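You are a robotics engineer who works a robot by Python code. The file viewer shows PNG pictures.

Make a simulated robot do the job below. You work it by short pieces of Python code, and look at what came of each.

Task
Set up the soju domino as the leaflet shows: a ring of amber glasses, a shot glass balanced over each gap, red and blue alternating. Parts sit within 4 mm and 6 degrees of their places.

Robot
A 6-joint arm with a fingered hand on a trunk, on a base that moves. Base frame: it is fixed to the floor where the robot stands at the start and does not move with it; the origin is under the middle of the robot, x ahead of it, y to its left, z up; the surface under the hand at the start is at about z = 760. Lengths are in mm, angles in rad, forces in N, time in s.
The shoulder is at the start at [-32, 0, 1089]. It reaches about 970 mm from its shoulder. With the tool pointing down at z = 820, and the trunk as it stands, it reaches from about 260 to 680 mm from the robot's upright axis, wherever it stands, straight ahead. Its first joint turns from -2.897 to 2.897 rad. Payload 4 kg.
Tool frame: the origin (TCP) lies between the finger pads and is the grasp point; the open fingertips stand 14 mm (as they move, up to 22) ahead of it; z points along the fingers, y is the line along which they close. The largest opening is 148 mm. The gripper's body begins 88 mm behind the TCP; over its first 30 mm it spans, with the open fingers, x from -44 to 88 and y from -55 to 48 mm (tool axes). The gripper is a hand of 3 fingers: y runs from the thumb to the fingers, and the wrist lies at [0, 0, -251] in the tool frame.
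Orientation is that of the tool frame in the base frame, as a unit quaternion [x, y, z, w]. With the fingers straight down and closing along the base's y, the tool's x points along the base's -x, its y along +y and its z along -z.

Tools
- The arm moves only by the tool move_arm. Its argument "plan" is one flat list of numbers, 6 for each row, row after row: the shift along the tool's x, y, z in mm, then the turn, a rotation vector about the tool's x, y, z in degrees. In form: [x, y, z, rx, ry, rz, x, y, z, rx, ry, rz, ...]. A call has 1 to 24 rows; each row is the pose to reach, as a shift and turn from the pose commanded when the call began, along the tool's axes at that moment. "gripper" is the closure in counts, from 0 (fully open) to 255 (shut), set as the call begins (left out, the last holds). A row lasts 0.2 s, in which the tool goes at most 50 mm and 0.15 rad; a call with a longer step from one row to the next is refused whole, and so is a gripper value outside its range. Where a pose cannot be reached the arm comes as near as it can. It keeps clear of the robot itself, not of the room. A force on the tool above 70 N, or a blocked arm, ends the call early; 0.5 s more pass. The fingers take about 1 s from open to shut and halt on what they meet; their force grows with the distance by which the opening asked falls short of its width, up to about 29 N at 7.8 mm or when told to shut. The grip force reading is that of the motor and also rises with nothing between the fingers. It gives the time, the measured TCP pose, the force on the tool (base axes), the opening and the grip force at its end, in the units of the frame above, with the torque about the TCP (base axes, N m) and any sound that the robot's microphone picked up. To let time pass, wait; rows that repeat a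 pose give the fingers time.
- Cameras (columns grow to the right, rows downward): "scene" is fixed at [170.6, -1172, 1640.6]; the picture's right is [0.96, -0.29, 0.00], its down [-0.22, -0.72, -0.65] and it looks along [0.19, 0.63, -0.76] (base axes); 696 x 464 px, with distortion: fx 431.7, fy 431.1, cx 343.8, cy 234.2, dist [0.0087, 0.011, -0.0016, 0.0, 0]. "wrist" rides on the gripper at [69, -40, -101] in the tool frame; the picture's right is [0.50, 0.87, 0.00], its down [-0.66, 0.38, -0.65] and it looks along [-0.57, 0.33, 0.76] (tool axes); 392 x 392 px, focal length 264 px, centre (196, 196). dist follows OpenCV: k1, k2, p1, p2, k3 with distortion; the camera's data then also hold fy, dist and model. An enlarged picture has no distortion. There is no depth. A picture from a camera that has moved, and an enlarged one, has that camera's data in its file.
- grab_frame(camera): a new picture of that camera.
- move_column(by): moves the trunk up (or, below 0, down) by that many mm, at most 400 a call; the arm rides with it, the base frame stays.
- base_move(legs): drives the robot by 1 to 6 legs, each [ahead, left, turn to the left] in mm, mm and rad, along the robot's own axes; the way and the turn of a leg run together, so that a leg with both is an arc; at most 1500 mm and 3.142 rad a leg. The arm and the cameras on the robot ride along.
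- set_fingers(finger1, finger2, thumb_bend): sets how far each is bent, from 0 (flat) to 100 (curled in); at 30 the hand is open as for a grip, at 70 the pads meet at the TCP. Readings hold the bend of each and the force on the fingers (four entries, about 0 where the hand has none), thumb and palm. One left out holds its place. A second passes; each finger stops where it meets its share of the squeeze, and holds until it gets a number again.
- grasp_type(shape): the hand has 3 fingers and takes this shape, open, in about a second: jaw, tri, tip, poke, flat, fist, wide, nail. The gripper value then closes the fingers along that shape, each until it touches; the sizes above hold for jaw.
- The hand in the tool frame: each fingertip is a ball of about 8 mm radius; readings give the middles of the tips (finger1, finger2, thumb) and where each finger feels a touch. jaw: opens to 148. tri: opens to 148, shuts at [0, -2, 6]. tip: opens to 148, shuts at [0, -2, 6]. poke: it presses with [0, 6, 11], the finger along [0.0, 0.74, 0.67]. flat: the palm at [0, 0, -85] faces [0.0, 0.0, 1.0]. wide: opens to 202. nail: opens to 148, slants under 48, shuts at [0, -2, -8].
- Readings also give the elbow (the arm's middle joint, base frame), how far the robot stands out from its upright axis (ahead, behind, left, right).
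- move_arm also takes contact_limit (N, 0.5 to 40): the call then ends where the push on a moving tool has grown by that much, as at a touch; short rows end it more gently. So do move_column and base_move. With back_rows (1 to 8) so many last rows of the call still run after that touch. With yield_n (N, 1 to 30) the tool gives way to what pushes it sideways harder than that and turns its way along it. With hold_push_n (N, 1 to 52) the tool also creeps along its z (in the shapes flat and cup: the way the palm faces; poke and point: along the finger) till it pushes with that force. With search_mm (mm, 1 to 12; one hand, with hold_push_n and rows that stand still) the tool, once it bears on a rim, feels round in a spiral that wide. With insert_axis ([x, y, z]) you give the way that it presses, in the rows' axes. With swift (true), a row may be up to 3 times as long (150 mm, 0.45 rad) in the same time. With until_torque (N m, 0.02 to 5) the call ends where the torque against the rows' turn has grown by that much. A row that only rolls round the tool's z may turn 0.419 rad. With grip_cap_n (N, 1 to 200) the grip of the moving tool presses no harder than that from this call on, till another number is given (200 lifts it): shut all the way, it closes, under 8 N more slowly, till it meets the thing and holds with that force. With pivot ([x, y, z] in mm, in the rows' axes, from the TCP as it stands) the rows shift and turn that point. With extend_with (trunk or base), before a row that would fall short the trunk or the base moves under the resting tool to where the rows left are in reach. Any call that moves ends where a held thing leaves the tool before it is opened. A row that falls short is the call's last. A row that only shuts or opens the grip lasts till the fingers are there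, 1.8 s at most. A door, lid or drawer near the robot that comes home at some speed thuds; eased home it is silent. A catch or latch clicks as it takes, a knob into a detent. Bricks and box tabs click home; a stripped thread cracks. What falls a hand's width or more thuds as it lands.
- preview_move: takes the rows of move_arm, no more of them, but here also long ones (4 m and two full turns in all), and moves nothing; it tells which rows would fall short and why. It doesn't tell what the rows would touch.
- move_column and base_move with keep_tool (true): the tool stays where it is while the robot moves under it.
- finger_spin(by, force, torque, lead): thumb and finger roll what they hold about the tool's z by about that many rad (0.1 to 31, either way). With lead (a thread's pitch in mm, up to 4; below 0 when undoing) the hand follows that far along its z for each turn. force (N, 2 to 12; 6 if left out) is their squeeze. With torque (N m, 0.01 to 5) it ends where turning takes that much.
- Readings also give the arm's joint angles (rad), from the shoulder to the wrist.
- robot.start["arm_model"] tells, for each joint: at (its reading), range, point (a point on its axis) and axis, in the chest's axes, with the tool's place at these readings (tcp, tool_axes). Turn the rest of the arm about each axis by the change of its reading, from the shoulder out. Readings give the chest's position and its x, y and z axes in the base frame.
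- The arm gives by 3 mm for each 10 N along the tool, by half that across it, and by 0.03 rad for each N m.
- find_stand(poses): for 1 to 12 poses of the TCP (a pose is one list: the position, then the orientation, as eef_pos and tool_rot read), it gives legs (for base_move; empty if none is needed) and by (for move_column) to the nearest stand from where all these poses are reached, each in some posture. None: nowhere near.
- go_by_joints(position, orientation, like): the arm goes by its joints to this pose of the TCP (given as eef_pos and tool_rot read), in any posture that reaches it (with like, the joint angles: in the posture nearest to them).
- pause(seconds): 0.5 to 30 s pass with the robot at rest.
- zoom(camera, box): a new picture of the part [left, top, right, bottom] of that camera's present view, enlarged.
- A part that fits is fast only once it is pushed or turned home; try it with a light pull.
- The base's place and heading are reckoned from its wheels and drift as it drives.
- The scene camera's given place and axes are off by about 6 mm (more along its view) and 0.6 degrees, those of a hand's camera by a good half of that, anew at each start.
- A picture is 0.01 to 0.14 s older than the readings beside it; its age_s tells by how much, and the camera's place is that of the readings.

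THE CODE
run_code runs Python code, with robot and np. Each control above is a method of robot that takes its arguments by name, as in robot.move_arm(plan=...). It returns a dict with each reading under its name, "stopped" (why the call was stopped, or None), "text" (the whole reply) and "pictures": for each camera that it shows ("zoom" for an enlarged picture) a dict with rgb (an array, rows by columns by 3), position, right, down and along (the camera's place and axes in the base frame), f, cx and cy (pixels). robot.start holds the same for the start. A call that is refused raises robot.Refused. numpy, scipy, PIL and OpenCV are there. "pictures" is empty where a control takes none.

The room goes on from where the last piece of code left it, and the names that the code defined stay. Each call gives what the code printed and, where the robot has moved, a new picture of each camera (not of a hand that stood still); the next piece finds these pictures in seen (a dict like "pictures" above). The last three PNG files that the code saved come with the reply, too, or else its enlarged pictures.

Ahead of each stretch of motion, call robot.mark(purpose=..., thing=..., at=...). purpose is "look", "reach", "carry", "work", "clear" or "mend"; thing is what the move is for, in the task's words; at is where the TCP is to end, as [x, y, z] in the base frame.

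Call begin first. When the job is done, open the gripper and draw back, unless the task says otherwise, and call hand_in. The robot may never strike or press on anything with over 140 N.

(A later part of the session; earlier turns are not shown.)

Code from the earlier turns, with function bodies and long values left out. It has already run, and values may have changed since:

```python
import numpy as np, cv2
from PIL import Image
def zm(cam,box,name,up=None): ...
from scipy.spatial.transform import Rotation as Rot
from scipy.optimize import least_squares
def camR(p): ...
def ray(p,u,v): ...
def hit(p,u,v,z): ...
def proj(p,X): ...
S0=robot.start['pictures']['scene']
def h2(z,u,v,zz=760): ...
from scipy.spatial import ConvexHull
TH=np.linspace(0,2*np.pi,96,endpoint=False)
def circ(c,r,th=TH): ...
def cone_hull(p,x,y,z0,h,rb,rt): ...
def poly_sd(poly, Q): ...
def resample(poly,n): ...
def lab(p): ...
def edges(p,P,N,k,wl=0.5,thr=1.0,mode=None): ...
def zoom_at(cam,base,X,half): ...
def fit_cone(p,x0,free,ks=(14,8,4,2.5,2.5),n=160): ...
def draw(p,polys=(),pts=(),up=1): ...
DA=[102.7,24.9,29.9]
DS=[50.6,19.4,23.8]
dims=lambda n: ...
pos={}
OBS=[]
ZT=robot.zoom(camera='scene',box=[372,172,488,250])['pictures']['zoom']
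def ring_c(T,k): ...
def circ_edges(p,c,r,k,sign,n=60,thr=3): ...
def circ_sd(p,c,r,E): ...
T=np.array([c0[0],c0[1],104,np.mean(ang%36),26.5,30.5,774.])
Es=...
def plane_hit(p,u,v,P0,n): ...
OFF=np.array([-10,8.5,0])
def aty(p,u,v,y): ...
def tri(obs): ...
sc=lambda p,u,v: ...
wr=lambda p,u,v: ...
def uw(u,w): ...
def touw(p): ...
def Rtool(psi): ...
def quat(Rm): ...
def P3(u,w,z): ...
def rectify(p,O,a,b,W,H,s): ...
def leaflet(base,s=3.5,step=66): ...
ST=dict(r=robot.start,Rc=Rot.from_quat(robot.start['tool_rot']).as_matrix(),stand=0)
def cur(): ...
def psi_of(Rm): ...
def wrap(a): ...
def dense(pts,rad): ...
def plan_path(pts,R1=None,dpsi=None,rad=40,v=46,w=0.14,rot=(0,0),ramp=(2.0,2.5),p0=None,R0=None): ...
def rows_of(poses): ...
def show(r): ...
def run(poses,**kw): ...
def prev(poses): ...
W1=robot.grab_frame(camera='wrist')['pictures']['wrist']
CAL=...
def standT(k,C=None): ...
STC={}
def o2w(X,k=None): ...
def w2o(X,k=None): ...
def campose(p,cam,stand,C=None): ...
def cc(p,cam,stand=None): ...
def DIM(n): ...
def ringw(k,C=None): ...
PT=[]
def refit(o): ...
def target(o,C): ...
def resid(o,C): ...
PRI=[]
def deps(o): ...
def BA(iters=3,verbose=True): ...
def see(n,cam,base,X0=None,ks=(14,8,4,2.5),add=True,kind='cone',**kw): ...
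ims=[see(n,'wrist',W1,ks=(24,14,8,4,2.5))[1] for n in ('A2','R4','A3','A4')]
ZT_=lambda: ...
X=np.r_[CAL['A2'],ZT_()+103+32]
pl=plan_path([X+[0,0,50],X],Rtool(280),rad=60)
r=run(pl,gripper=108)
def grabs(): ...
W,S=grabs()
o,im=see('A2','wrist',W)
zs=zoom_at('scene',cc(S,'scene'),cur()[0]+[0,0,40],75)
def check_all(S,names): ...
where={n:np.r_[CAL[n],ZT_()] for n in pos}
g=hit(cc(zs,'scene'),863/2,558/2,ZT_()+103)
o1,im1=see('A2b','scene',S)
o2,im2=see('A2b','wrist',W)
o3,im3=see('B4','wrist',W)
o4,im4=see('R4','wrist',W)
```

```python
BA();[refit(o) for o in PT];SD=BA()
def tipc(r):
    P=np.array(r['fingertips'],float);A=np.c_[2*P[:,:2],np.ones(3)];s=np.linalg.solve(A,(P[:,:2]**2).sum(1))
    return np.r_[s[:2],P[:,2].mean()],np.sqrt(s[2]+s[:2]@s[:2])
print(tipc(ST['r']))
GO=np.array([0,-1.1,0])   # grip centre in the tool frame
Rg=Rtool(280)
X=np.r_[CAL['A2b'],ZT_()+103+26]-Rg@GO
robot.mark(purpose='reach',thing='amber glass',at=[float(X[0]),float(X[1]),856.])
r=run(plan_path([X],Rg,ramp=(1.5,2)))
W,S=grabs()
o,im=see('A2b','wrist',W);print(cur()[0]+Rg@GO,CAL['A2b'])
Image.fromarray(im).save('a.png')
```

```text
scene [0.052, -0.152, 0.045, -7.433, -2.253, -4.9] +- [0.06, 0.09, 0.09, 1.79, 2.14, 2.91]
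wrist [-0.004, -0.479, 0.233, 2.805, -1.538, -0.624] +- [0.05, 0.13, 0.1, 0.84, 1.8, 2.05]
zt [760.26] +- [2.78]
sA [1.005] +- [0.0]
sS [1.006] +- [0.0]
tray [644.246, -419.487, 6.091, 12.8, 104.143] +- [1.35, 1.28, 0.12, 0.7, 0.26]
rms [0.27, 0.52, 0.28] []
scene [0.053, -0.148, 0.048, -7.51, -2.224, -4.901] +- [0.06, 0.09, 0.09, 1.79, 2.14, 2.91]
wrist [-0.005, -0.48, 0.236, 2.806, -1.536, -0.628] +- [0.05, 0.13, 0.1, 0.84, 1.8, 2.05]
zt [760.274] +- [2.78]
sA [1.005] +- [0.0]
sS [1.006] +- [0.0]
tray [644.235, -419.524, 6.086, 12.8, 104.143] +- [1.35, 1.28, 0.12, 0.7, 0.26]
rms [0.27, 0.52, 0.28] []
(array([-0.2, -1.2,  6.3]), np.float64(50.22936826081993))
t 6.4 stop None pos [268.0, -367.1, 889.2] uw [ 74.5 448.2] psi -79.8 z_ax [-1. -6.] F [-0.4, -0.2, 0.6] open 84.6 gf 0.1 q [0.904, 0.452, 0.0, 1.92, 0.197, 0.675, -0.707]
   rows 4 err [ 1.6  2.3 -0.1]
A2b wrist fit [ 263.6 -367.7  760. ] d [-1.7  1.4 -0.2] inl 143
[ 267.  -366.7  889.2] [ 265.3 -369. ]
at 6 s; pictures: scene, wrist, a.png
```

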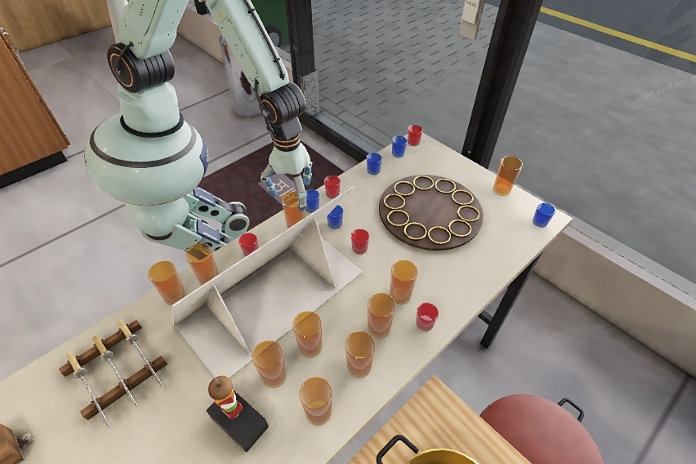

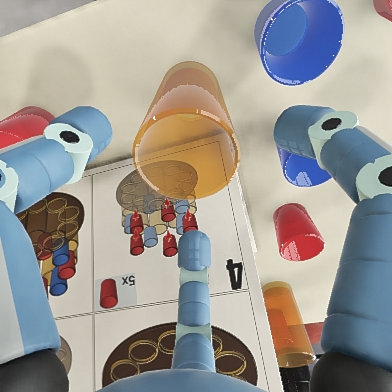

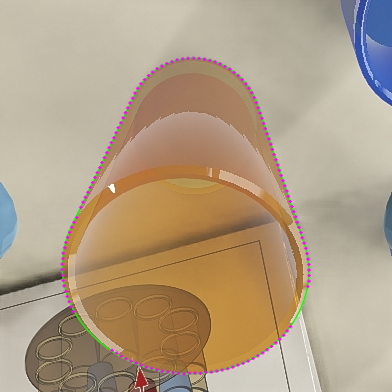

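```python
r=ST['r'];print(r['eef_pos'],r['pictures'].keys())
for p in (r['pictures']['wrist'],seen['wrist'],W,robot.grab_frame(camera='wrist')['pictures']['wrist']): print(p['position'],np.round(p['along'],4).tolist(),np.round(p['right'],4).tolist(),p['age_s'])
g=robot.grab_frame(camera='wrist');print(g.keys(),g['text'])
ims=[see(n,'wrist',W)[1] for n in ('B4','R2')]
Image.fromarray(np.hstack(ims)).save('a.png')
BA();[refit(o) for o in PT];SD=BA()
for o in PT:
    if o['cam']=='wrist': print(o['name'],o['tag'],np.round(resid(o,CAL),1))
print(CAL['A2b'],CAL['A2'])
```

```text
[268.0, -367.1, 889.2] dict_keys([])
Traceback (most recent call last):
  File "code21", line 3, in <module>
    for p in (r['pictures']['wrist'],seen['wrist'],W,robot.grab_frame(camera='wrist')['pictures']['wrist']): print(p['position'],np.round(p['along'],4).tolist(),np.round(p['right'],4).tolist(),p['age_s'])
              ~~~~~~~~~~~~~^^^^^^^^^
KeyError: 'wrist'
at 6 s; pictures: none, as the robot has not moved
```

```python
for p in (seen['wrist'],W,robot.grab_frame(camera='wrist')['pictures']['wrist']): print(p['position'],np.round(p['along'],4).tolist(),np.round(p['right'],4).tolist(),p['age_s'])
g=robot.grab_frame(camera='wrist');print(g.keys(),g['text'])
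print(cur()[0]+cur()[1]@np.array([69.3,-40,-101]))
ims=[see(n,'wrist',W)[1] for n in ('B4','R2')]
Image.fromarray(np.hstack(ims)).save('a.png')
BA();[refit(o) for o in PT];SD=BA()
for o in PT:
    if o['cam']=='wrist': print(o['name'],o['tag'],np.round(resid(o,CAL),1))
print(CAL['A2b'],CAL['A2'])
```

```text
[ 253.4 -288.   989. ] [0.1146, -0.6469, -0.7539] [0.9844, 0.176, -0.0013] 0.038
[ 253.4 -288.   989. ] [0.1146, -0.6469, -0.7539] [0.9844, 0.176, -0.0013] 0.038
[ 253.4 -288.   989. ] [0.1146, -0.6469, -0.7539] [0.9844, 0.176, -0.0013] 0.038
dict_keys(['stopped', 'text', 'taken', 'pictures']) taken
[ 253.9 -287.8  989.8]
B4 wrist fit [ 322.4 -310.1  760.2] d [-1.6  1.7 -0.1] inl 124
R2 wrist fit [ 405.6 -493.   759.6] d [-2.3  1.5 -0.7] inl 157
scene [0.064, -0.293, -0.151, -6.926, -4.04, 1.349] +- [0.05, 0.09, 0.08, 1.71, 2.09, 2.76]
wrist [-0.013, -0.206, 0.101, 1.27, -1.002, -0.572] +- [0.05, 0.12, 0.09, 0.78, 1.79, 2.05]
zt [762.346] +- [2.76]
sA [0.999] +- [0.0]
sS [1.0] +- [0.0]
tray [640.571, -416.95, 6.337, 12.8, 103.515] +- [1.21, 1.15, 0.11, 0.7, 0.23]
rms [0.97, 1.44, 0.35] [('A2b', 'wrist', 5.3, [-0.8, -3.5, -1.0]), ('A2b', 'wrist', 6.4, [3.4, 3.9, -0.3]), ('B4', 'wrist', 6.4, [1.4, 5.8, 0.0]), ('R2', 'wrist', 6.4, [3.8, 4.8, 0.4])]
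scene [0.072, -0.358, -0.232, -6.36, -4.58, 3.307] +- [0.05, 0.09, 0.07, 1.68, 2.09, 2.75]
wrist [-0.008, -0.112, 0.037, 0.817, -0.858, -0.47] +- [0.05, 0.12, 0.09, 0.78, 1.79, 2.05]
zt [762.88] +- [2.75]
sA [0.997] +- [0.0]
sS [0.998] +- [0.0]
tray [639.498, -415.882, 6.441, 12.8, 103.336] +- [1.2, 1.11, 0.1, 0.7, 0.23]
rms [0.95, 1.27, 0.4] [('A2b', 'wrist', 5.3, [-1.1, -4.8, -1.2]), ('R4', 'wrist', 5.3, [-3.7, -0.5, -0.9]), ('B4', 'wrist', 6.4, [1.0, 3.9, -0.3]), ('R2', 'wrist', 6.4, [3.2, 4.0, 0.1])]
A3 0 [1.2 0.2 0.6]
R4 0 [-1.   0.5  0.6]
A2 0 [ 0.9 -0.9  0.3]
B5 0 [-0.6 -0.3  0.4]
B2 0 [-0.7 -0.4  1.1]
A2 3.4 [-0.8 -1.1  0.3]
R4 3.4 [-0.3  1.7  0.4]
A3 3.4 [ 0.7 -0.1  0.4]
A4 3.4 [ 0.9  0.3 -0.2]
A2b 5.3 [-1.1 -4.8 -1.2]
B4 5.3 [-0.8 -2.6 -0.8]
R4 5.3 [-3.7 -0.5 -0.9]
A2b 6.4 [ 2.5  2.1 -0.7]
B4 6.4 [ 1.   3.9 -0.3]
R2 6.4 [3.2 4.  0.1]
[ 263.2 -368. ] [ 204.  -366.5]
at 6 s; pictures: a.png
```

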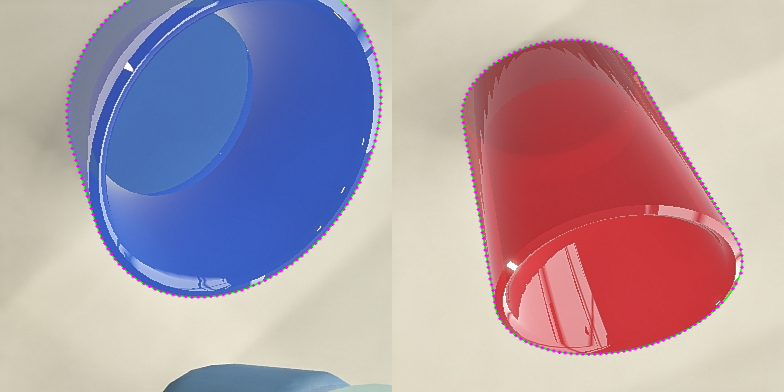

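```python
PIV={}
def vkey(tag): return 'v%.1f'%tag
def viewT(tag,stand,C):
    A,t=standT(stand,C);k=vkey(tag)
    if k not in C: return A,t
    d=C[k];B=Rot.from_rotvec(np.radians(d[:3])).as_matrix();pv=PIV[k]
    return A@B,A@(pv-B@pv+d[3:])+t
def campose(p,cam,stand,C=None,tag=None):
    C=C or CAL;d=C[cam]
    if '_Rc' not in p: U,_,Vt=np.linalg.svd(camR(p).T);p['_Rc']=U@Vt
    Rc=p['_Rc'];Rm=Rc@Rot.from_rotvec(np.radians(d[:3])).as_matrix();o=np.array(p['position'])+Rc@d[3:]
    if cam=='wrist': A,t=viewT(ST['r']['t'] if tag is None else tag,stand,C);Rm=A@Rm;o=A@o+t
    return Rm,o
def cc(p,cam,stand=None,tag=None):
    if stand is None: stand=ST['stand']
    Rm,o=campose(p,cam,stand,tag=tag);lab(p);q=dict(p);q.pop('_Rc');q.update(right=Rm[:,0],down=Rm[:,1],along=Rm[:,2],position=o);return q
def addview(tag,pv):
    k=vkey(tag)
    if k not in CAL: CAL[k]=np.zeros(6);PIV[k]=np.array(pv,float);PRI.extend([(k,i,0,s) for i,s in enumerate([.12,.12,.15,1,1,.7])])
def refit(o):
    if o['cam']=='wrist': addview(o['tag'],np.array(o['p']['position'])+[0,0,50])
    q=cc(o['p'],o['cam'],o['stand'],o['tag'])
    if o['kind']=='ring':
        f=lambda v:np.r_[circ_sd(q,v,29.9*CAL['sA'][0],o['E']),(v[2]-ringw(0)[2])*0.5]
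        X=least_squares(f,o['X'],loss='cauchy',f_scale=0.6).x;o['X']=X;sc_=1
    else:
        d=DIM(o['name']);f=lambda v:poly_sd(cone_hull(q,v[0],v[1],v[2]-d[0]/2,*d),o['E'])
        X=least_squares(f,o['X'],loss='cauchy',f_scale=0.6).x;o['X']=X;sc_=CAL['sA' if o['name'][0]=='A' else 'sS'][0]
    o['c']=camR(q)@(X-q['position'])/sc_
def target(o,C):
    if o['kind']=='ring': return ringw(o['k'],C),None
    s=C['sA' if o['name'][0]=='A' else 'sS'][0];h=(DA if o['name'][0]=='A' else DS)[0]*s
    if o['kind']=='cone': return np.r_[C[o['name']],C['zt'][0]+h/2],s
    if o['kind']=='free': return C[o['key']],s
    if o['kind']=='held':
        A,t=viewT(o['tag'],o['stand'],C);return A@(o['tcp']+o['Rt']@C[o['key']])+t,s
def resid(o,C):
    Rm,oc=campose(o['p'],o['cam'],o['stand'],C,o['tag']);X,s=target(o,C);c=Rm.T@(X-oc);m=o['c'];L=np.linalg.norm(m);u=m/L
    e1=np.cross([0,1,0],u);e1/=np.linalg.norm(e1);e2=np.cross(u,e1)
    sb=(0.15 if o['cam']=='scene' else np.hypot(0.12,0.0003*L))*o.get('sig',1)
    return np.array([c@e1/sb,c@e2/sb,0 if s is None else (c@u-s*L)/(0.003*L*o.get('sig',1))])
def deps(o):
    k=[o['cam'],'zt']
    if o['cam']=='wrist' or o['kind']=='held':
        k.append(vkey(o['tag']))
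        if o['stand']: k.append('st%d'%o['stand'])
    if o['kind']=='ring': return k+['tray']
    return k+['sA' if o['name'][0]=='A' else 'sS',o.get('key',o['name'])]
def BA2(verbose=True):
    BA(2,False);[refit(o) for o in PT];return BA(2,verbose)
[refit(o) for o in PT];SD=BA2()
for k in PIV: print(k,np.round(CAL[k],2).tolist())
def true_tool():
    p,Rm=cur();A,t=viewT(ST['r']['t'],ST['stand'],CAL);return A@p+t,A@Rm
p,Rm=true_tool();print(p+Rm@GO,CAL['A2b'],Rm[:2,2]*1000)
```

```text
scene [0.069, -0.4, -0.266, -3.758, -3.485, -1.61] +- [0.05, 0.15, 0.17, 3.03, 2.24, 4.35]
wrist [-0.105, -0.113, -0.057, 1.272, -1.601, -0.598] +- [0.1, 0.17, 0.18, 1.12, 1.96, 2.14]
zt [761.1] +- [3.01]
sA [1.002] +- [0.0]
sS [1.003] +- [0.0]
tray [642.543, -415.998, 6.492, 12.8, 103.894] +- [2.48, 2.31, 0.23, 0.7, 0.47]
rms [0.33, 0.6, 0.34] []
v0.0 [-0.08, 0.04, -0.08, -0.11, -0.16, -0.29]
v3.4 [-0.02, 0.0, 0.02, -0.21, -0.17, -0.22]
v5.3 [0.01, 0.01, -0.03, -0.41, 0.63, 0.29]
v6.4 [-0.07, -0.06, 0.08, 0.82, -0.39, 0.18]
[ 268.1 -367.3  889.5] [ 264.2 -368.5] [ 0.2 -6.8]
at 6 s; pictures: none, as the robot has not moved
```

```python
def to_reading(Xw):
    # reading-frame point that corresponds to a world point, given the present view's pose error
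    A,t=viewT(ST['r']['t'],ST['stand'],CAL);return A.T@(np.array(Xw,float)-t)
GD=9.  # TCP under the rim
X=to_reading(np.r_[CAL['A2b'],ZT_()+DIM('A')[0]-GD])-Rg@GO
r=run(plan_path([X+[0,0,14],X],Rg,rad=12,v=20,ramp=(1,1.5)))
def grip(val,**kw):
    r=robot.move_arm(plan=[0]*6,gripper=val,**kw);ST['r']=r;show(r);print('   tips',r['fingertips'],tipc(r),r['finger forces']);return r
r=grip(255,grip_cap_n=12)
print(r['text'])
```

```text
t 7.4 stop None pos [263.2, -369.2, 853.8] uw [ 69.3 447.9] psi -79.8 z_ax [ 2. -6.] F [0.4, -0.7, 0.1] open 84.6 gf 0.0 q [0.906, 0.52, 0.0, 1.934, 0.225, 0.593, -0.742]
   rows 3 err [-0.9 -0.9 -0.9]
t 9.3 stop None pos [263.1, -369.1, 853.7] uw [ 69.2 447.7] psi -79.8 z_ax [ 2. -6.] F [-0.1, 0.4, -0.6] open 52.4 gf 11.9 q [0.906, 0.522, 0.0, 1.934, 0.225, 0.593, -0.74]
   tips [[31.3, 17.4, 5.6], [-30.3, 16.1, 6.1], [0.2, -33.2, 6.5]] (array([0.8, 1.3, 6.1]), np.float64(34.477957519041105)) [9.8, 9.2, 0.0, 0.0, 10.2, 0.0]
t: 9.3
eef_pos: [263.1, -369.1, 853.7]
tool_rot: [0.818, 0.575, -0.001, 0.003]
force: [-0.1, 0.4, -0.6]
mean force: [-0.15, -0.09, 0.01]
wrist_torque: [0.03, 0.04, 0.02]
gripper_width: 52.4
grasp_force: 11.9
shape: jaw
bend: [55.0, 56.0, 57.0]
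finger forces: [9.8, 9.2, 0.0, 0.0, 10.2, 0.0]
fingertips: [[31.3, 17.4, 5.6], [-30.3, 16.1, 6.1], [0.2, -33.2, 6.5]]
touch: [[28.0, 15.4, 4.4], [-25.3, 13.9, 5.5], [0.2, -26.4, 6.3]]
joint angles: [0.906, 0.522, 0.0, 1.934, 0.225, 0.593, -0.74]
elbow: [150.6, -172.1, 1369.6]
joints allow a turn about the tool's z of: [3.665, -2.269]
trunk travel left (down, up): [-241.0, 76.0]
robot x, y, heading: [-3.7, -1.6, -0.001]
stands out: [324.0, 297.0, 348.0, 441.0]
chest position: [-62.1, 0.7, 1094.4]
chest axes: [[0.9871, 0.0, -0.1599], [0.0, 1.0, 0.0], [0.1599, 0.0, 0.9871]]
at 9 s; pictures: scene, wrist
```

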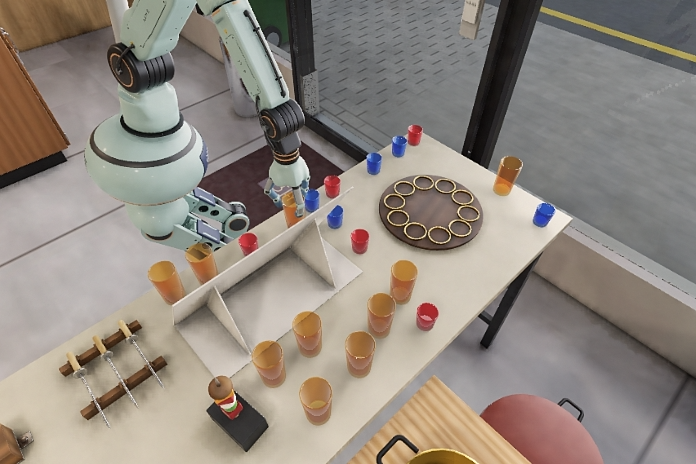

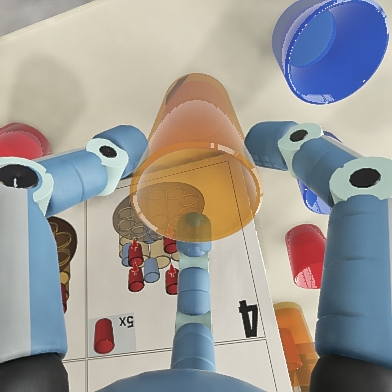

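```python
W,S=grabs();tag=ST['r']['t'];addview(tag,np.array(W['position'])+[0,0,50])
p,Rm=cur();tc=tipc(ST['r'])[0]
CAL['h1']=np.r_[tc[:2],p[2]-ZT_()-51.4];PRI+= [('h1',0,tc[0],0.5),('h1',1,tc[1],0.5)]
X0=np.r_[(p+Rm@CAL['h1'])[:2],ZT_()]
kw=dict(kind='held',key='h1',tcp=p,Rt=Rm)
o1,im1=see('A2b','wrist',W,X0=X0,**kw);o2,im2=see('A2b','scene',S,X0=X0,**kw)
ims=[im1,im2]+[see(n,'wrist',W)[1] for n in ('B4','R2')]
Image.fromarray(np.hstack(ims)).save('a.png')
SD=BA2();print(CAL['h1'],SD['h1'],CAL['A2b'],np.round(CAL[vkey(tag)],2).tolist())
print([ (k,np.round(ringw(k)).tolist(),round(np.linalg.norm(ringw(k)[:2]-[-32,0]))) for k in range(10)])
k=4;Xr=ringw(k);zh=ZT_()+13+94+10
pl=plan_path([[p[0],p[1],p[2]+100],[Xr[0],Xr[1],p[2]+100],[Xr[0],Xr[1],zh]],Rg,rad=60)
_=prev(pl)
```

```text
A2b wrist fit [ 264.1 -368.3  760.3] d [-0.5  0.7 -0.8] inl 138
A2b scene fit [ 264.4 -368.8  761.6] d [-0.3  0.2  0.5] inl 105
B4 wrist fit [ 322.1 -310.   760. ] d [-0.2  0.6 -1.1] inl 124
R2 wrist fit [ 406.8 -491.7  760. ] d [-0.5  0.7 -1.1] inl 98
scene [0.067, -0.349, -0.208, -4.063, -2.894, -2.787] +- [0.05, 0.13, 0.15, 2.81, 2.16, 3.76]
wrist [-0.113, -0.162, -0.006, 1.751, -1.136, -0.305] +- [0.09, 0.15, 0.16, 0.63, 1.83, 2.07]
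zt [760.626] +- [2.87]
sA [1.003] +- [0.0]
sS [1.005] +- [0.0]
tray [643.419, -416.918, 6.415, 12.8, 104.006] +- [1.81, 1.85, 0.19, 0.7, 0.37]
rms [0.3, 0.59, 0.33] []
[ 1.   1.1 41.8] [0.4 0.4 2.8] [ 264.7 -368.8] [-0.05, -0.02, 0.01, 0.22, -0.15, 0.69]
[(0, [747.0, -405.0, 773.0], 878), (1, [720.0, -347.0, 773.0], 828), (2, [664.0, -315.0, 773.0], 764), (3, [600.0, -322.0, 773.0], 710), (4, [553.0, -366.0, 773.0], 690), (5, [540.0, -429.0, 773.0], 715), (6, [567.0, -487.0, 773.0], 772), (7, [623.0, -519.0, 773.0], 835), (8, [686.0, -512.0, 773.0], 882), (9, [734.0, -468.0, 773.0], 898)]
preview 12 : every row is in reach
fingertips at the last pose, as now bent (base frame): [[580.0, -342.0, 873.0], [559.0, -399.0, 873.0], [522.0, -354.0, 873.0]]
at 9 s; pictures: scene, wrist, a.png
```

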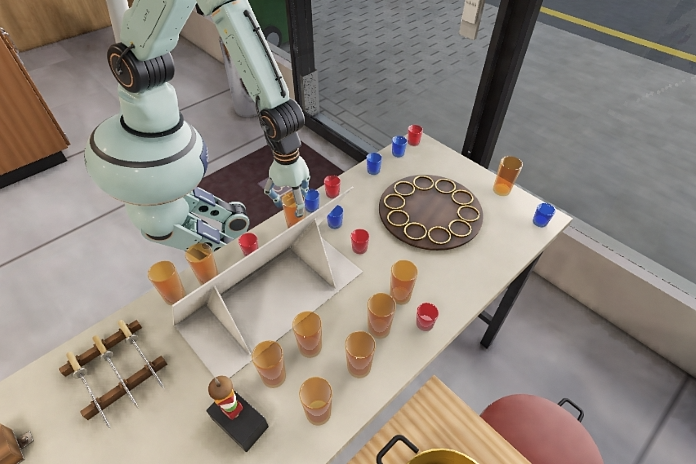

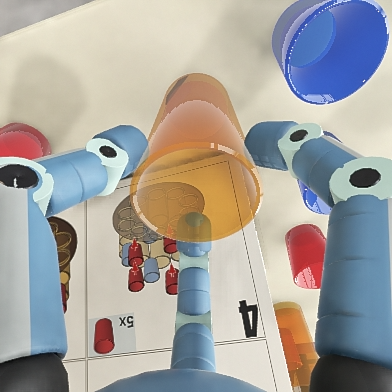

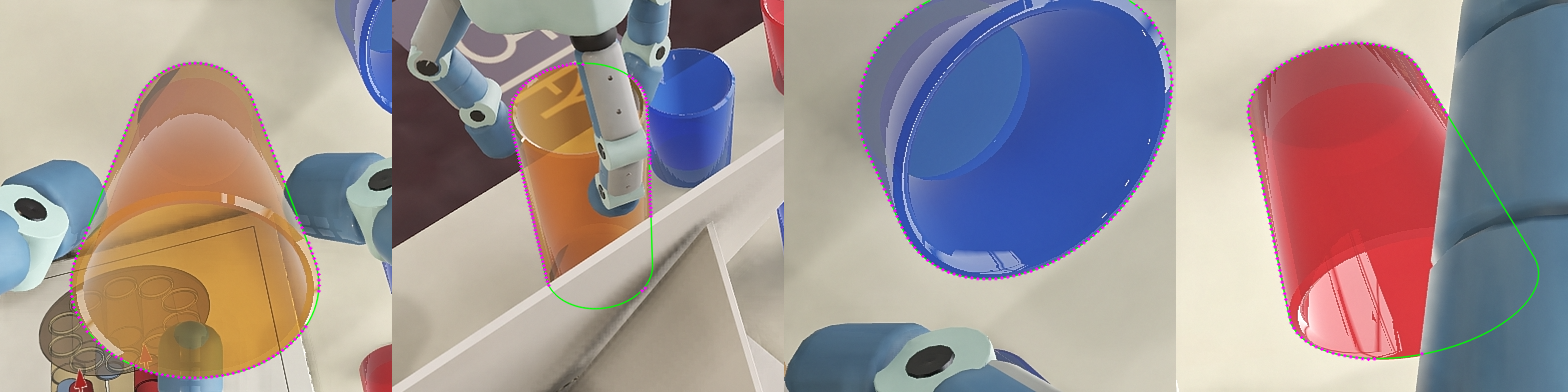

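```python
hz=CAL['h1'][2]+51.5
Xr=ringw(4);Xh=Xr+[0,0,hz+9]-Rg@np.r_[CAL['h1'][:2],0]
robot.mark(purpose='carry',thing='amber glass',at=[float(Xh[0]),float(Xh[1]),float(Xh[2]-14)])
pl=plan_path([[p[0],p[1],p[2]+95],[Xh[0],Xh[1],p[2]+95],Xh],Rg,rad=[35,60],ramp=(2.5,3))
r=run(pl);print(r['fingertips'],tipc(r))
W,S=grabs()
zs=zoom_at('scene',cc(S,'scene'),Xr+[0,0,50],39)
zw=robot.zoom(camera='wrist',box=[96,0,296,200])['pictures']['zoom']
Image.fromarray(zs['rgb']).resize((1392,920),Image.LANCZOS).save('a.png');Image.fromarray(zw['rgb']).resize((784,784),Image.LANCZOS).save('b.png')
```

```text
t 12.2 stop None pos [551.9, -365.2, 876.8] uw [328.9 573.9] psi -79.8 z_ax [ 2. -6.] F [0.1, -0.6, -1.5] open 51.5 gf 11.6 q [0.569, 0.976, 0.0, 0.841, 0.089, 1.187, -0.25]
   rows 12 err [0.3 1.  1.1]
[[31.4, 16.2, 6.9], [-28.9, 16.9, 5.8], [0.2, -33.2, 6.5]] (array([1.1, 0.8, 6.4]), np.float64(34.0159694153921))
at 12 s; pictures: scene, wrist, a.png, b.png
```

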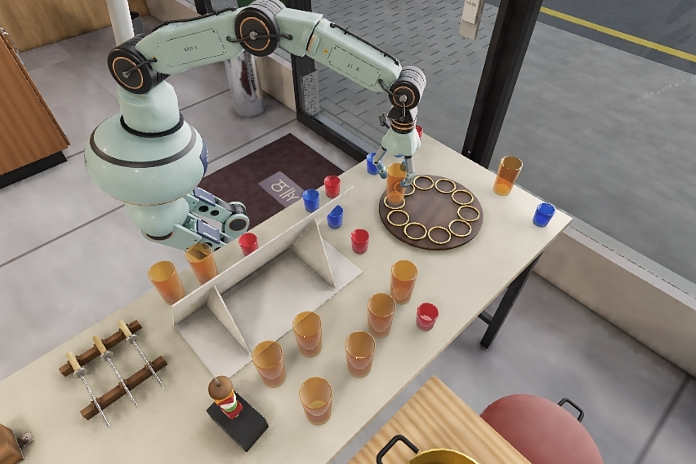

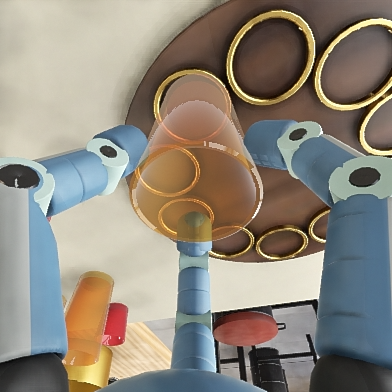

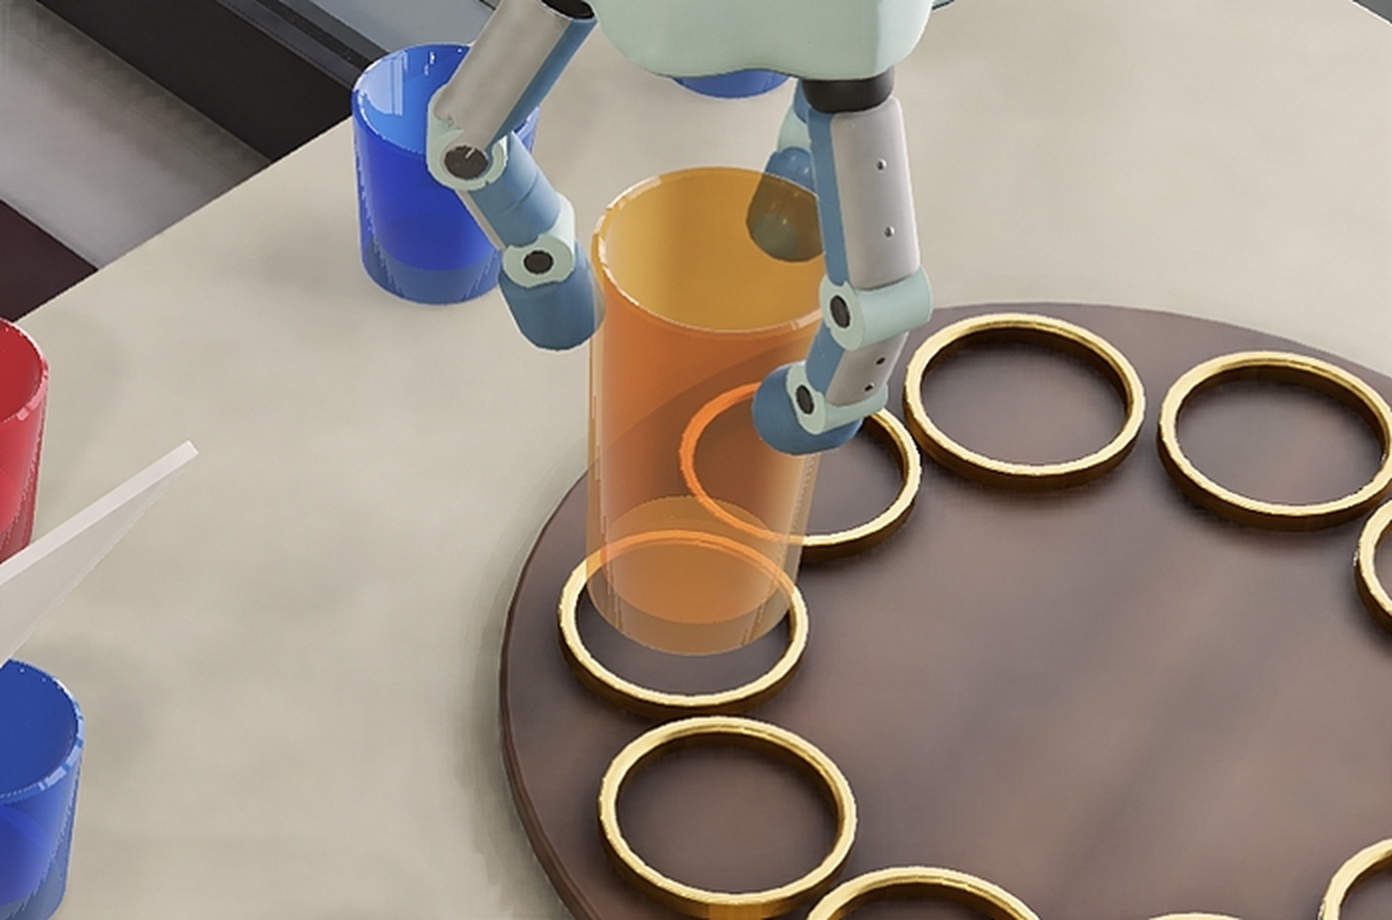

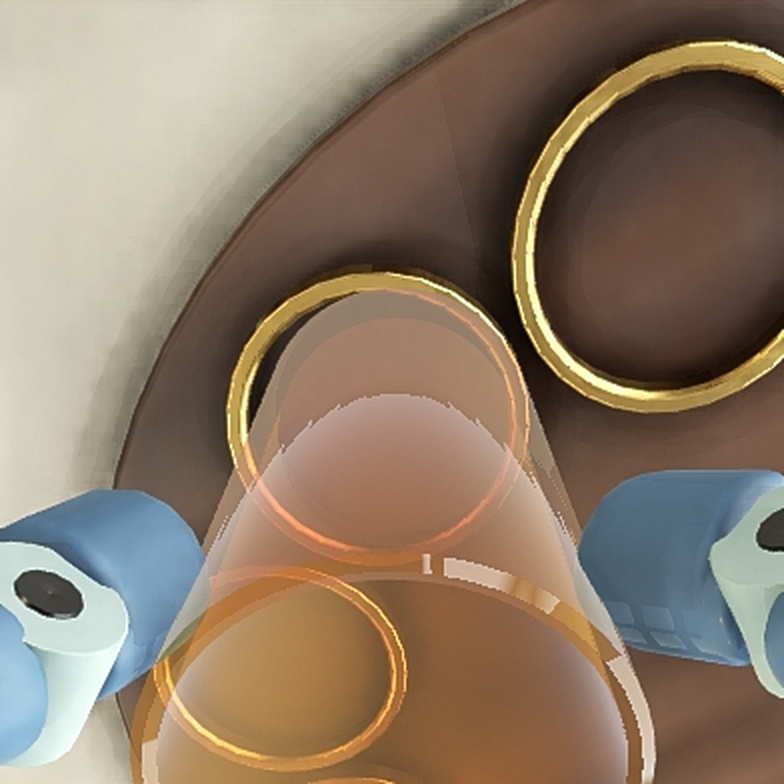

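```python
CS=np.stack([np.cos(TH),np.sin(TH)],1)
def cone_hull_ax(p,B,ax,d):
    ax=np.asarray(ax,float);ax=ax/np.linalg.norm(ax);e1=np.cross([0,1,0],ax);e1/=np.linalg.norm(e1);e2=np.cross(ax,e1);U=CS@np.array([e1,e2])
    P=proj(p,np.vstack([B+d[1]*U,B+ax*d[0]+d[2]*U]));return P[ConvexHull(P).vertices]
def zoom_cone(cam,base,B,d):
    qb=cc(base,cam);Hh=cone_hull(qb,*B,*d);lo,hi=Hh.min(0),Hh.max(0);H,W_=base['rgb'].shape[:2]
    half=min(max(33 if cam=='wrist' else 39,(hi-lo).max()*0.6),H/2-1);u,v=(lo+hi)/2;hw=half*W_/H
    u=np.clip(u,hw,W_-hw);v=np.clip(v,half,H-half)
    return robot.zoom(camera=cam,box=[int(round(u-hw)),int(round(v-half)),int(round(u+hw)),int(round(v+half))])['pictures']['zoom']
def see_rings(W,ks_=range(10),kk=(16,8,4,2.5)):
    qb=cc(W,'wrist');out=[];ims=[];ro=29.9*CAL['sA'][0]
    for k in ks_:
        X=ringw(k);c=camR(qb)@(X-qb['position'])
        if c[2]<50: continue
        P=proj(qb,circ(X,ro));u,v=P.mean(0)
        if not(10<u<382 and 5<v<370): continue
        p=zoom_at('wrist',qb,X,max(33,(P.max(0)-P.min(0)).max()*0.62));q=cc(p,'wrist');x=X[:2].copy()
        for kx in kk:
            E=circ_edges(q,[*x,X[2]],ro,kx,-1,n=90)
            if len(E)<20: break
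            r=least_squares(lambda v:circ_sd(q,[*v,X[2]],ro,E),x,loss='cauchy',f_scale=max(.6,kx/5));x=r.x
        if len(E)<20: continue
        g=abs(r.fun)<1.0;print('ring',k,'d',x-X[:2],'inl',g.sum())
        ims.append(draw(q,[proj(q,circ([*x,X[2]],ro))],[E[g]]))
        out.append(dict(kind='ring',k=k,cam='wrist',stand=ST['stand'],p=p,E=E[g],X=np.r_[x,X[2]],tag=ST['r']['t'],sig=1.5))
    return out,ims
def mosaic(ims,n=4):
    ims=list(ims)+[np.zeros_like(ims[0])]*((-len(ims))%n);return np.vstack([np.hstack(ims[i:i+n]) for i in range(0,len(ims),n)])
ro_,ims=see_rings(W)
Image.fromarray(mosaic(ims)).save('a.png')
```

```text
ring 2 d [-1.4 -4.4] inl 29
ring 3 d [-1.5 -4.2] inl 28
ring 5 d [-2.9 -4.2] inl 15
ring 6 d [-2.1 -7.3] inl 32
ring 7 d [-0.9 -7.8] inl 34
ring 8 d [ 1.1 -2.7] inl 10
ring 9 d [ 0.  -7.7] inl 25
at 12 s; pictures: a.png
```

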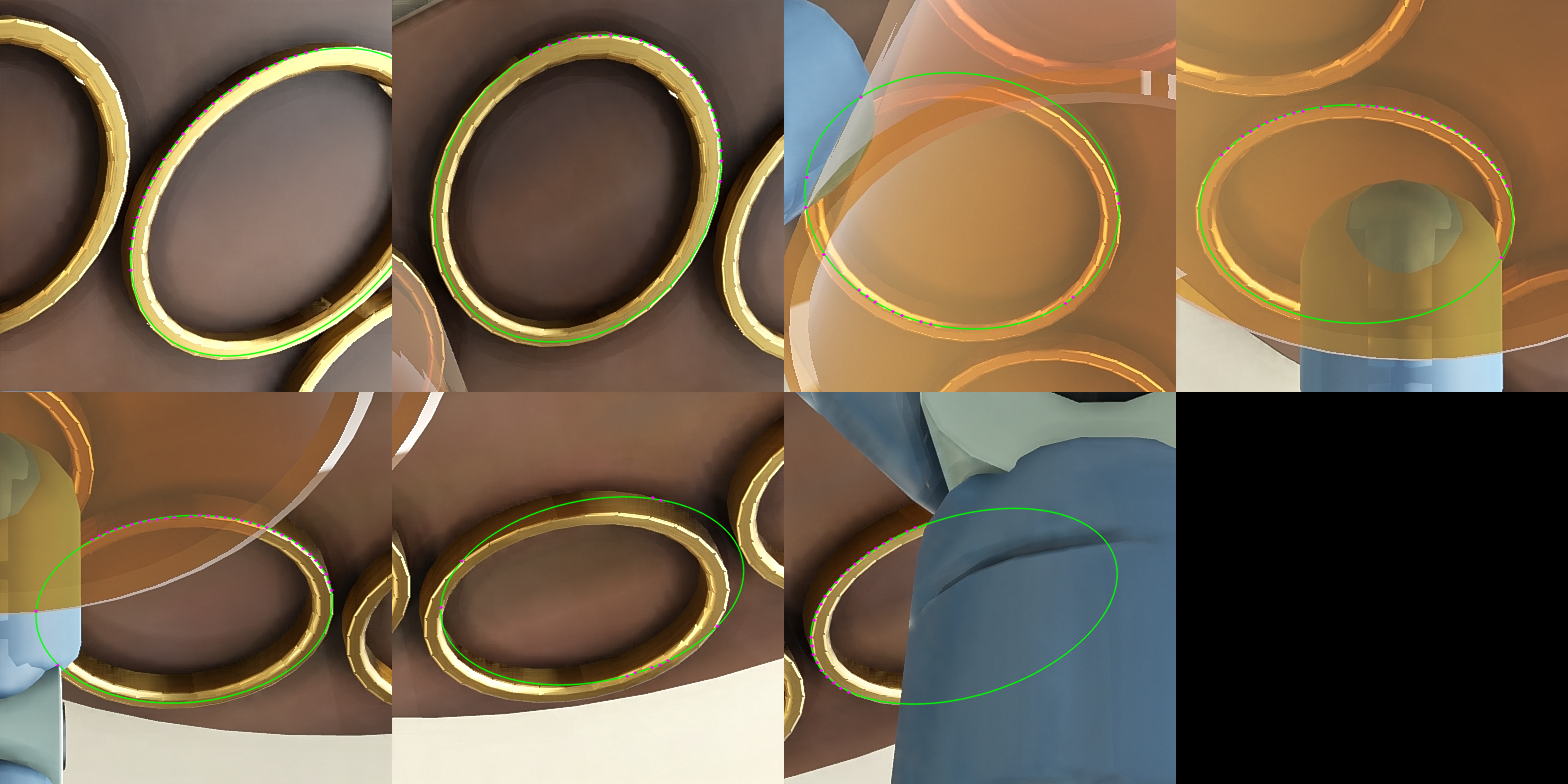

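```python
def moved(q,d,pv):
    B=Rot.from_rotvec(np.radians(d[:3])).as_matrix();o=dict(q)
    o.update(right=B@q['right'],down=B@q['down'],along=B@q['along'],position=pv+B@(q['position']-pv)+d[3:6]);return o
qs=[(o['k'],cc(o['p'],'wrist')) for o in ro_];pv=cur()[0]+[0,0,150]
d=np.array([0,0,0,1.5,1.5,-3.5,30.]);
for kx in (14,8,5,3,2.5):
    Es_=[circ_edges(moved(q,d,pv),ringw(k),d[6],kx,-1,n=90) for k,q in qs]
    f=lambda v:np.r_[np.concatenate([circ_sd(moved(q,v,pv),ringw(k),v[6],E) for (k,q),E in zip(qs,Es_)]),v[:3]/0.3,v[3:6]/5]
    r=least_squares(f,d,loss='cauchy',f_scale=max(.7,kx/5));d=r.x;print(np.round(d,2).tolist(),np.median(abs(r.fun)),(abs(r.fun)<1).sum())
ims=[draw(q,[proj(moved(q,d,pv),circ(ringw(k),d[6]))],[E[abs(circ_sd(moved(q,d,pv),ringw(k),d[6],E))<1]]) for (k,q),E in zip(qs,Es_)]
p,Rm=cur();B0=p+Rm@(CAL['h1']+[0,0,51.5]);print('expected bottom',B0,'ring',ringw(4))
dA=DIM('A')
ps=zoom_cone('scene',S,B0,dA);pw=zoom_cone('wrist',W,B0,dA)
for nm,q in (('scene',cc(ps,'scene')),('wrist',cc(pw,'wrist'))):
    x=np.r_[B0,0,0]
    for kx in (12,8,4,2.5,2.5):
        P,N=resample(cone_hull_ax(q,x[:3],[x[3]/100,x[4]/100,1],dA),200);E=edges(q,P,N,kx)
        r=least_squares(lambda v:np.r_[poly_sd(cone_hull_ax(q,v[:3],[v[3]/100,v[4]/100,1],dA),E),v[3:]/2,(v[2]-B0[2])/3],x,loss='cauchy',f_scale=max(.6,kx/5));x=r.x
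    g=abs(r.fun[:-3])<1;print(nm,np.round(x,2).tolist(),g.sum())
    im=draw(q,[cone_hull_ax(q,x[:3],[x[3]/100,x[4]/100,1],dA)],[E[g]]);ims.append(im[34:426,152:544] if nm=='scene' else im)
Image.fromarray(mosaic(ims,3)).save('a.png')
```

```text
[-0.45, 0.09, -0.28, 3.36, 6.24, -4.02, 29.82] 1.4803677331447034 143
[0.05, -0.09, -0.07, 2.33, 3.96, -3.63, 30.06] 0.3444343221919439 375
[0.26, -0.1, -0.01, 2.2, 3.07, -3.34, 30.12] 0.30634333992520624 462
[0.27, -0.09, -0.01, 2.23, 3.01, -3.31, 30.12] 0.2879407922807218 476
[0.27, -0.09, -0.01, 2.23, 3.01, -3.31, 30.12] 0.29024620246062227 476
expected bottom [ 553.5 -365.2  783.5] ring [ 553.  -365.6  773.4]
scene [553.95, -364.49, 784.26, -0.93, -0.15] 156
wrist [552.35, -363.01, 784.52, 0.16, -0.77] 140
at 12 s; pictures: a.png
```

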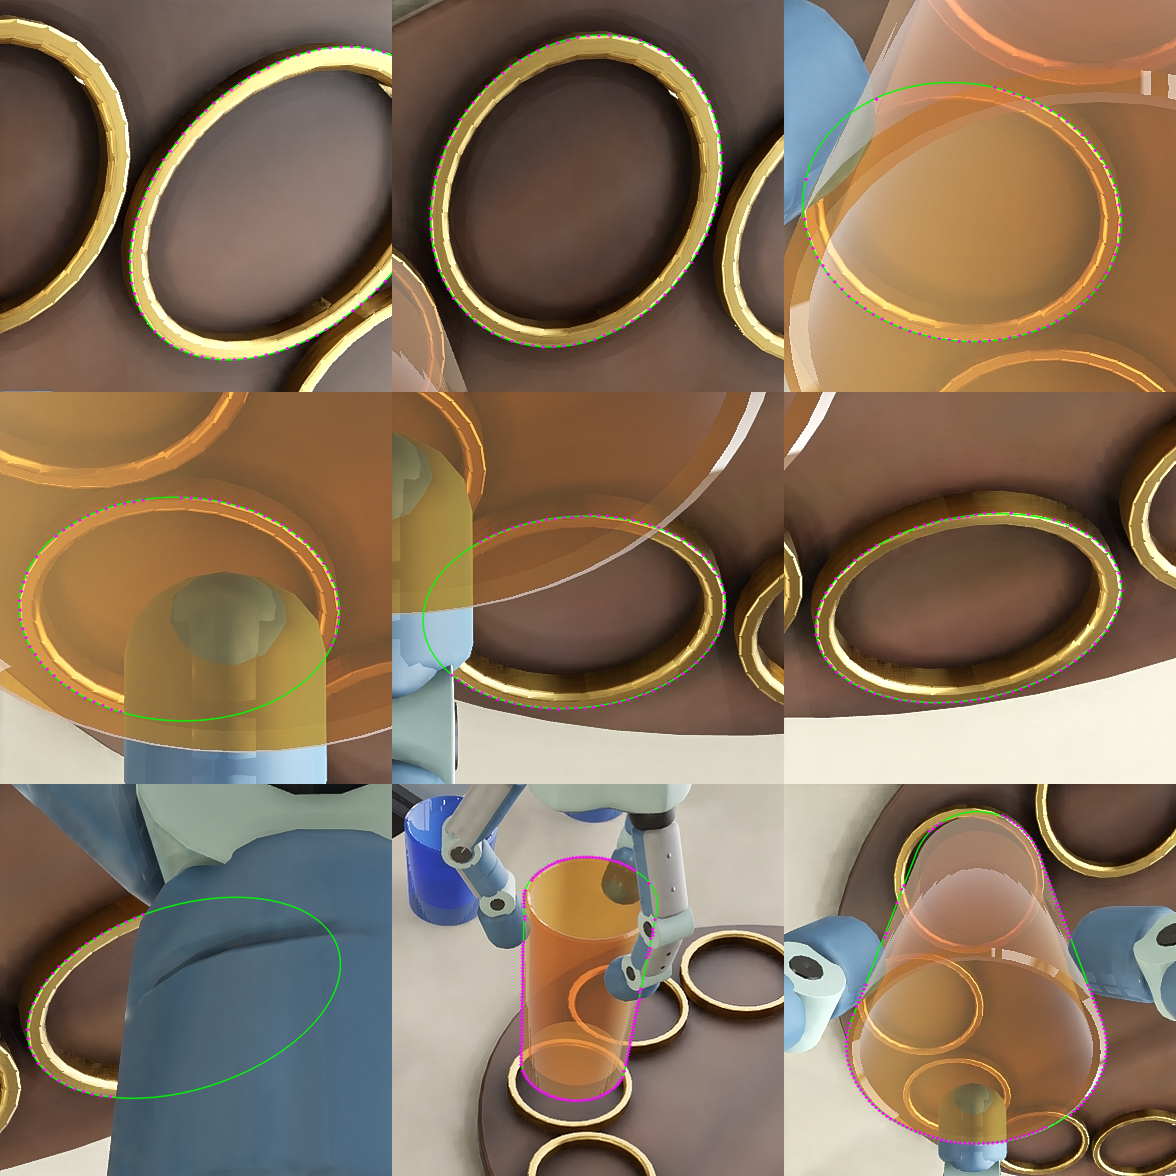

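```python
tag=ST['r']['t']
for o,(k,q),E in zip(ro_,qs,Es_):
    g=abs(circ_sd(moved(q,d,pv),ringw(k),d[6],E))<1.2;o['E']=E[g]
    if g.sum()>50: PT.append(o)
import inspect
RO=30.0
def refit(o):
    if o['cam']=='wrist' or o['kind']=='held': addview(o['tag'],np.array(o['p']['position'])+[0,0,50] if o['cam']=='wrist' else o['tcp']+[0,0,150])
    q=cc(o['p'],o['cam'],o['stand'],o['tag'])
    if o['kind']=='ring':
        f=lambda v:np.r_[circ_sd(q,v,RO*CAL['sA'][0],o['E']),(v[2]-ringw(0)[2])*0.5]
        X=least_squares(f,o['X'],loss='cauchy',f_scale=0.6).x;o['X']=X;sc_=1
    else:
        d=DIM(o['name']);ax=o.get('ax',np.array([0,0,1.]));f=lambda v:poly_sd(cone_hull_ax(q,v-ax*d[0]/2,ax,d),o['E'])
        X=least_squares(f,o['X'],loss='cauchy',f_scale=0.6).x;o['X']=X;sc_=CAL['sA' if o['name'][0]=='A' else 'sS'][0]
    o['c']=camR(q)@(X-q['position'])/sc_
def BA(iters=3,verbose=True):
    keys=list(CAL);ix={};n=0
    for k in keys: ix[k]=slice(n,n+len(CAL[k]));n+=len(CAL[k])
    pri=[('scene',i,0,s) for i,s in enumerate([.6,.6,.6,6,6,10])]+[('wrist',i,0,s) for i,s in enumerate([.35]*3+[3]*3)]+[('tray',3,15,3),('zt',0,761,6)]+PRI
    for it in range(iters):
        H=np.eye(n)*1e-6;g=np.zeros(n)
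        for o in PT:
            r0=resid(o,CAL);w=1/(1+(r0/(2.5 if it else 8))**2);idx=[];J=[]
            for k in deps(o):
                for j in range(len(CAL[k])):
                    e=1e-4;CAL[k][j]+=e;J.append((resid(o,CAL)-r0)/e);CAL[k][j]-=e;idx.append(ix[k].start+j)
            J=np.array(J).T;H[np.ix_(idx,idx)]+=J.T@(w[:,None]*J);g[idx]+=J.T@(w*r0)
        for k,j,v,s in pri: i=ix[k].start+j;H[i,i]+=1/s**2;g[i]+=(CAL[k][j]-v)/s**2
        d=-np.linalg.solve(H,g)
        for k in keys: CAL[k]+=d[ix[k]]
    cov=np.linalg.inv(H);SD={k:np.sqrt(np.diag(cov)[ix[k]]) for k in keys}
    rs=np.array([resid(o,CAL) for o in PT])
    if verbose:
        for k in keys:
            if k in('scene','wrist','zt','sA','sS','tray') or k.startswith('st'): print(k,np.round(CAL[k],3).tolist(),'+-',np.round(SD[k],2).tolist())
        print('rms',np.round(np.sqrt((rs**2).mean(0)),2).tolist(),[(o.get('name',o.get('k')),o['cam'],o.get('tag'),np.round(r,1).tolist()) for o,r in zip(PT,rs) if abs(r).max()>3])
    return SD
def BA2(verbose=True):
    BA(3,False);[refit(o) for o in PT];return BA(3,verbose)
CAL['tray'][[0,1,3]]+=[-1.4,-2.9,3]
[refit(o) for o in PT];SD=BA2();print(np.round(CAL[vkey(tag)],2).tolist())
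def fit_held(pw,ps,B0,d,kk=(8,4,2.5,2.5),zs=2.):
    qs=[cc(pw,'wrist'),cc(ps,'scene')];x=np.r_[B0,0,0];hull=lambda q,v:cone_hull_ax(q,v[:3],[v[3]/100,v[4]/100,1],d)
    for kx in kk:
        Es=[edges(q,*resample(hull(q,x),200),kx) for q in qs]
        r=least_squares(lambda v:np.r_[np.concatenate([poly_sd(hull(q,v),E) for q,E in zip(qs,Es)]),v[3:]/2,(v[2]-B0[2])/zs],x,loss='cauchy',f_scale=max(.6,kx/5));x=r.x
    Es=[E[abs(poly_sd(hull(q,x),E))<1.2] for q,E in zip(qs,Es)]
    ims=[draw(q,[hull(q,x)],[E]) for q,E in zip(qs,Es)];ims[1]=ims[1][34:426,152:544]
    print('held: bottom',np.round(x[:3],2).tolist(),'tilt %',np.round(x[3:],2).tolist(),'inl',[len(E) for E in Es])
    return x,Es,ims
p,Rm=true_tool();B0=p+Rm@(CAL['h1']+[0,0,51.5]);print('expected',B0)
x,Eh,ims=fit_held(pw,ps,B0,DIM('A'));print('offset',x[:3]-ringw(4))
Image.fromarray(np.hstack(ims)).save('a.png')
```

```text
scene [0.065, -0.368, -0.234, -4.083, -3.265, -1.162] +- [0.05, 0.12, 0.12, 2.51, 2.0, 3.02]
wrist [-0.073, -0.125, -0.013, 1.612, -0.986, -0.098] +- [0.08, 0.13, 0.13, 0.58, 1.71, 1.96]
zt [760.952] +- [2.62]
sA [1.002] +- [0.0]
sS [1.003] +- [0.0]
tray [640.4, -420.13, 6.451, 16.931, 103.356] +- [1.17, 1.16, 0.16, 0.97, 0.26]
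rms [0.3, 0.57, 0.31] []
[0.08, -0.02, -0.03, 0.28, -0.16, -0.16]
expected [ 553.7 -365.   783.4]
held: bottom [553.42, -363.98, 784.2] tilt % [-0.77, 0.22] inl [168, 160]
offset [2.9 5.2 6.3]
at 12 s; pictures: a.png
```

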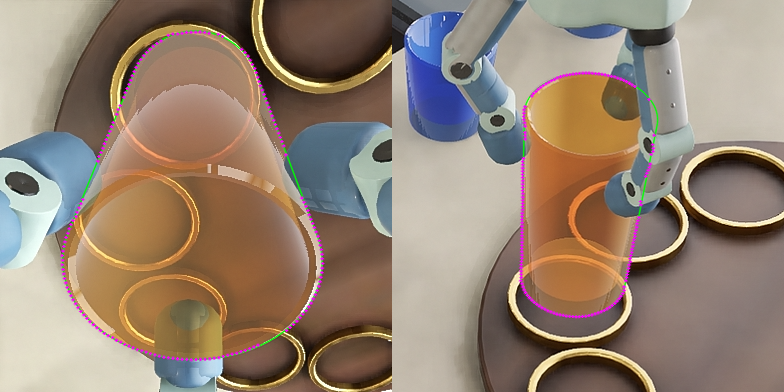

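```python
off=x[:3]-ringw(4);p=cur()[0]
X=p-np.r_[off[:2],off[2]-2.5]
r=run([(p+(X-p)*np.array([.7,.7,.4]),Rg),(X,Rg)])
def fit_view(W,ks_=range(10),d0=None,kk=(10,6,3,2.5),add=True,minr=45):
    # pose of this wrist view from the tray's rings; adds them to the adjustment
    tag=ST['r']['t'];addview(tag,np.array(W['position'])+[0,0,50]);qb=cc(W,'wrist');ro=RO*CAL['sA'][0];L=[]
    for k in ks_:
        X=ringw(k)
        if (camR(qb)@(X-qb['position']))[2]<50: continue
        P=proj(qb,circ(X,ro));u,v=P.mean(0)
        if not(10<u<382 and 5<v<370): continue
        p=zoom_at('wrist',qb,X,min(190,max(33,(P.max(0)-P.min(0)).max()*0.62)));L.append((k,p,cc(p,'wrist')))
    pv=qb['position']+[0,0,50];d=np.zeros(6) if d0 is None else np.array(d0,float)
    for kx in kk:
        Es=[circ_edges(moved(q,d,pv),ringw(k),ro,kx,-1,n=90) for k,p,q in L]
        f=lambda v:np.r_[np.concatenate([circ_sd(moved(q,v,pv),ringw(k),ro,E) for (k,p,q),E in zip(L,Es)]),v[:3]/0.15,v[3:]/2]
        r=least_squares(f,d,loss='cauchy',f_scale=max(.7,kx/5));d=r.x
    ims=[];n=[]
    for (k,p,q),E in zip(L,Es):
        g=abs(circ_sd(moved(q,d,pv),ringw(k),ro,E))<1.2;n.append((k,int(g.sum())))
        ims.append(draw(q,[proj(moved(q,d,pv),circ(ringw(k),ro))],[E[g]]))
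        if add and g.sum()>=minr:
            o=dict(kind='ring',k=k,cam='wrist',stand=ST['stand'],p=p,E=E[g],X=ringw(k),tag=tag,sig=1.5);refit(o);PT.append(o)
    print('view',np.round(d,2).tolist(),n);return d,ims
W,S=grabs();dv,ims=fit_view(W);BA(3,False)
p,Rm=true_tool();B0=p+Rm@(CAL['h1']+[0,0,51.5]);print('expected',B0,np.round(CAL[vkey(ST['r']['t'])],2).tolist())
ps=zoom_cone('scene',S,B0,DIM('A'));pw=zoom_cone('wrist',W,B0,DIM('A'))
x,Eh,ims=fit_held(pw,ps,B0,DIM('A'));print('offset',x[:3]-ringw(4))
Image.fromarray(np.hstack(ims)).resize((1568,784)).save('a.png')
```

```text
t 12.9 stop None pos [548.2, -370.3, 871.7] uw [323.3 576.8] psi -79.8 z_ax [ 2. -6.] F [0.4, -1.2, -1.6] open 51.5 gf 11.6 q [0.576, 0.986, 0.0, 0.834, 0.091, 1.183, -0.26]
   rows 2 err [-0.8  0.1 -1.3]
view [0.09, 0.06, -0.03, 0.2, 0.25, 0.99] [(2, 46), (3, 80), (4, 58), (5, 48), (6, 52), (7, 74), (8, 88), (9, 25)]
expected [ 549.8 -370.   778.8] [0.03, 0.01, -0.01, 0.07, 0.24, 0.32]
held: bottom [551.03, -369.91, 779.99] tilt % [-0.95, 0.28] inl [165, 148]
offset [ 0.5 -0.7  2.4]
at 13 s; pictures: scene, wrist, a.png
```

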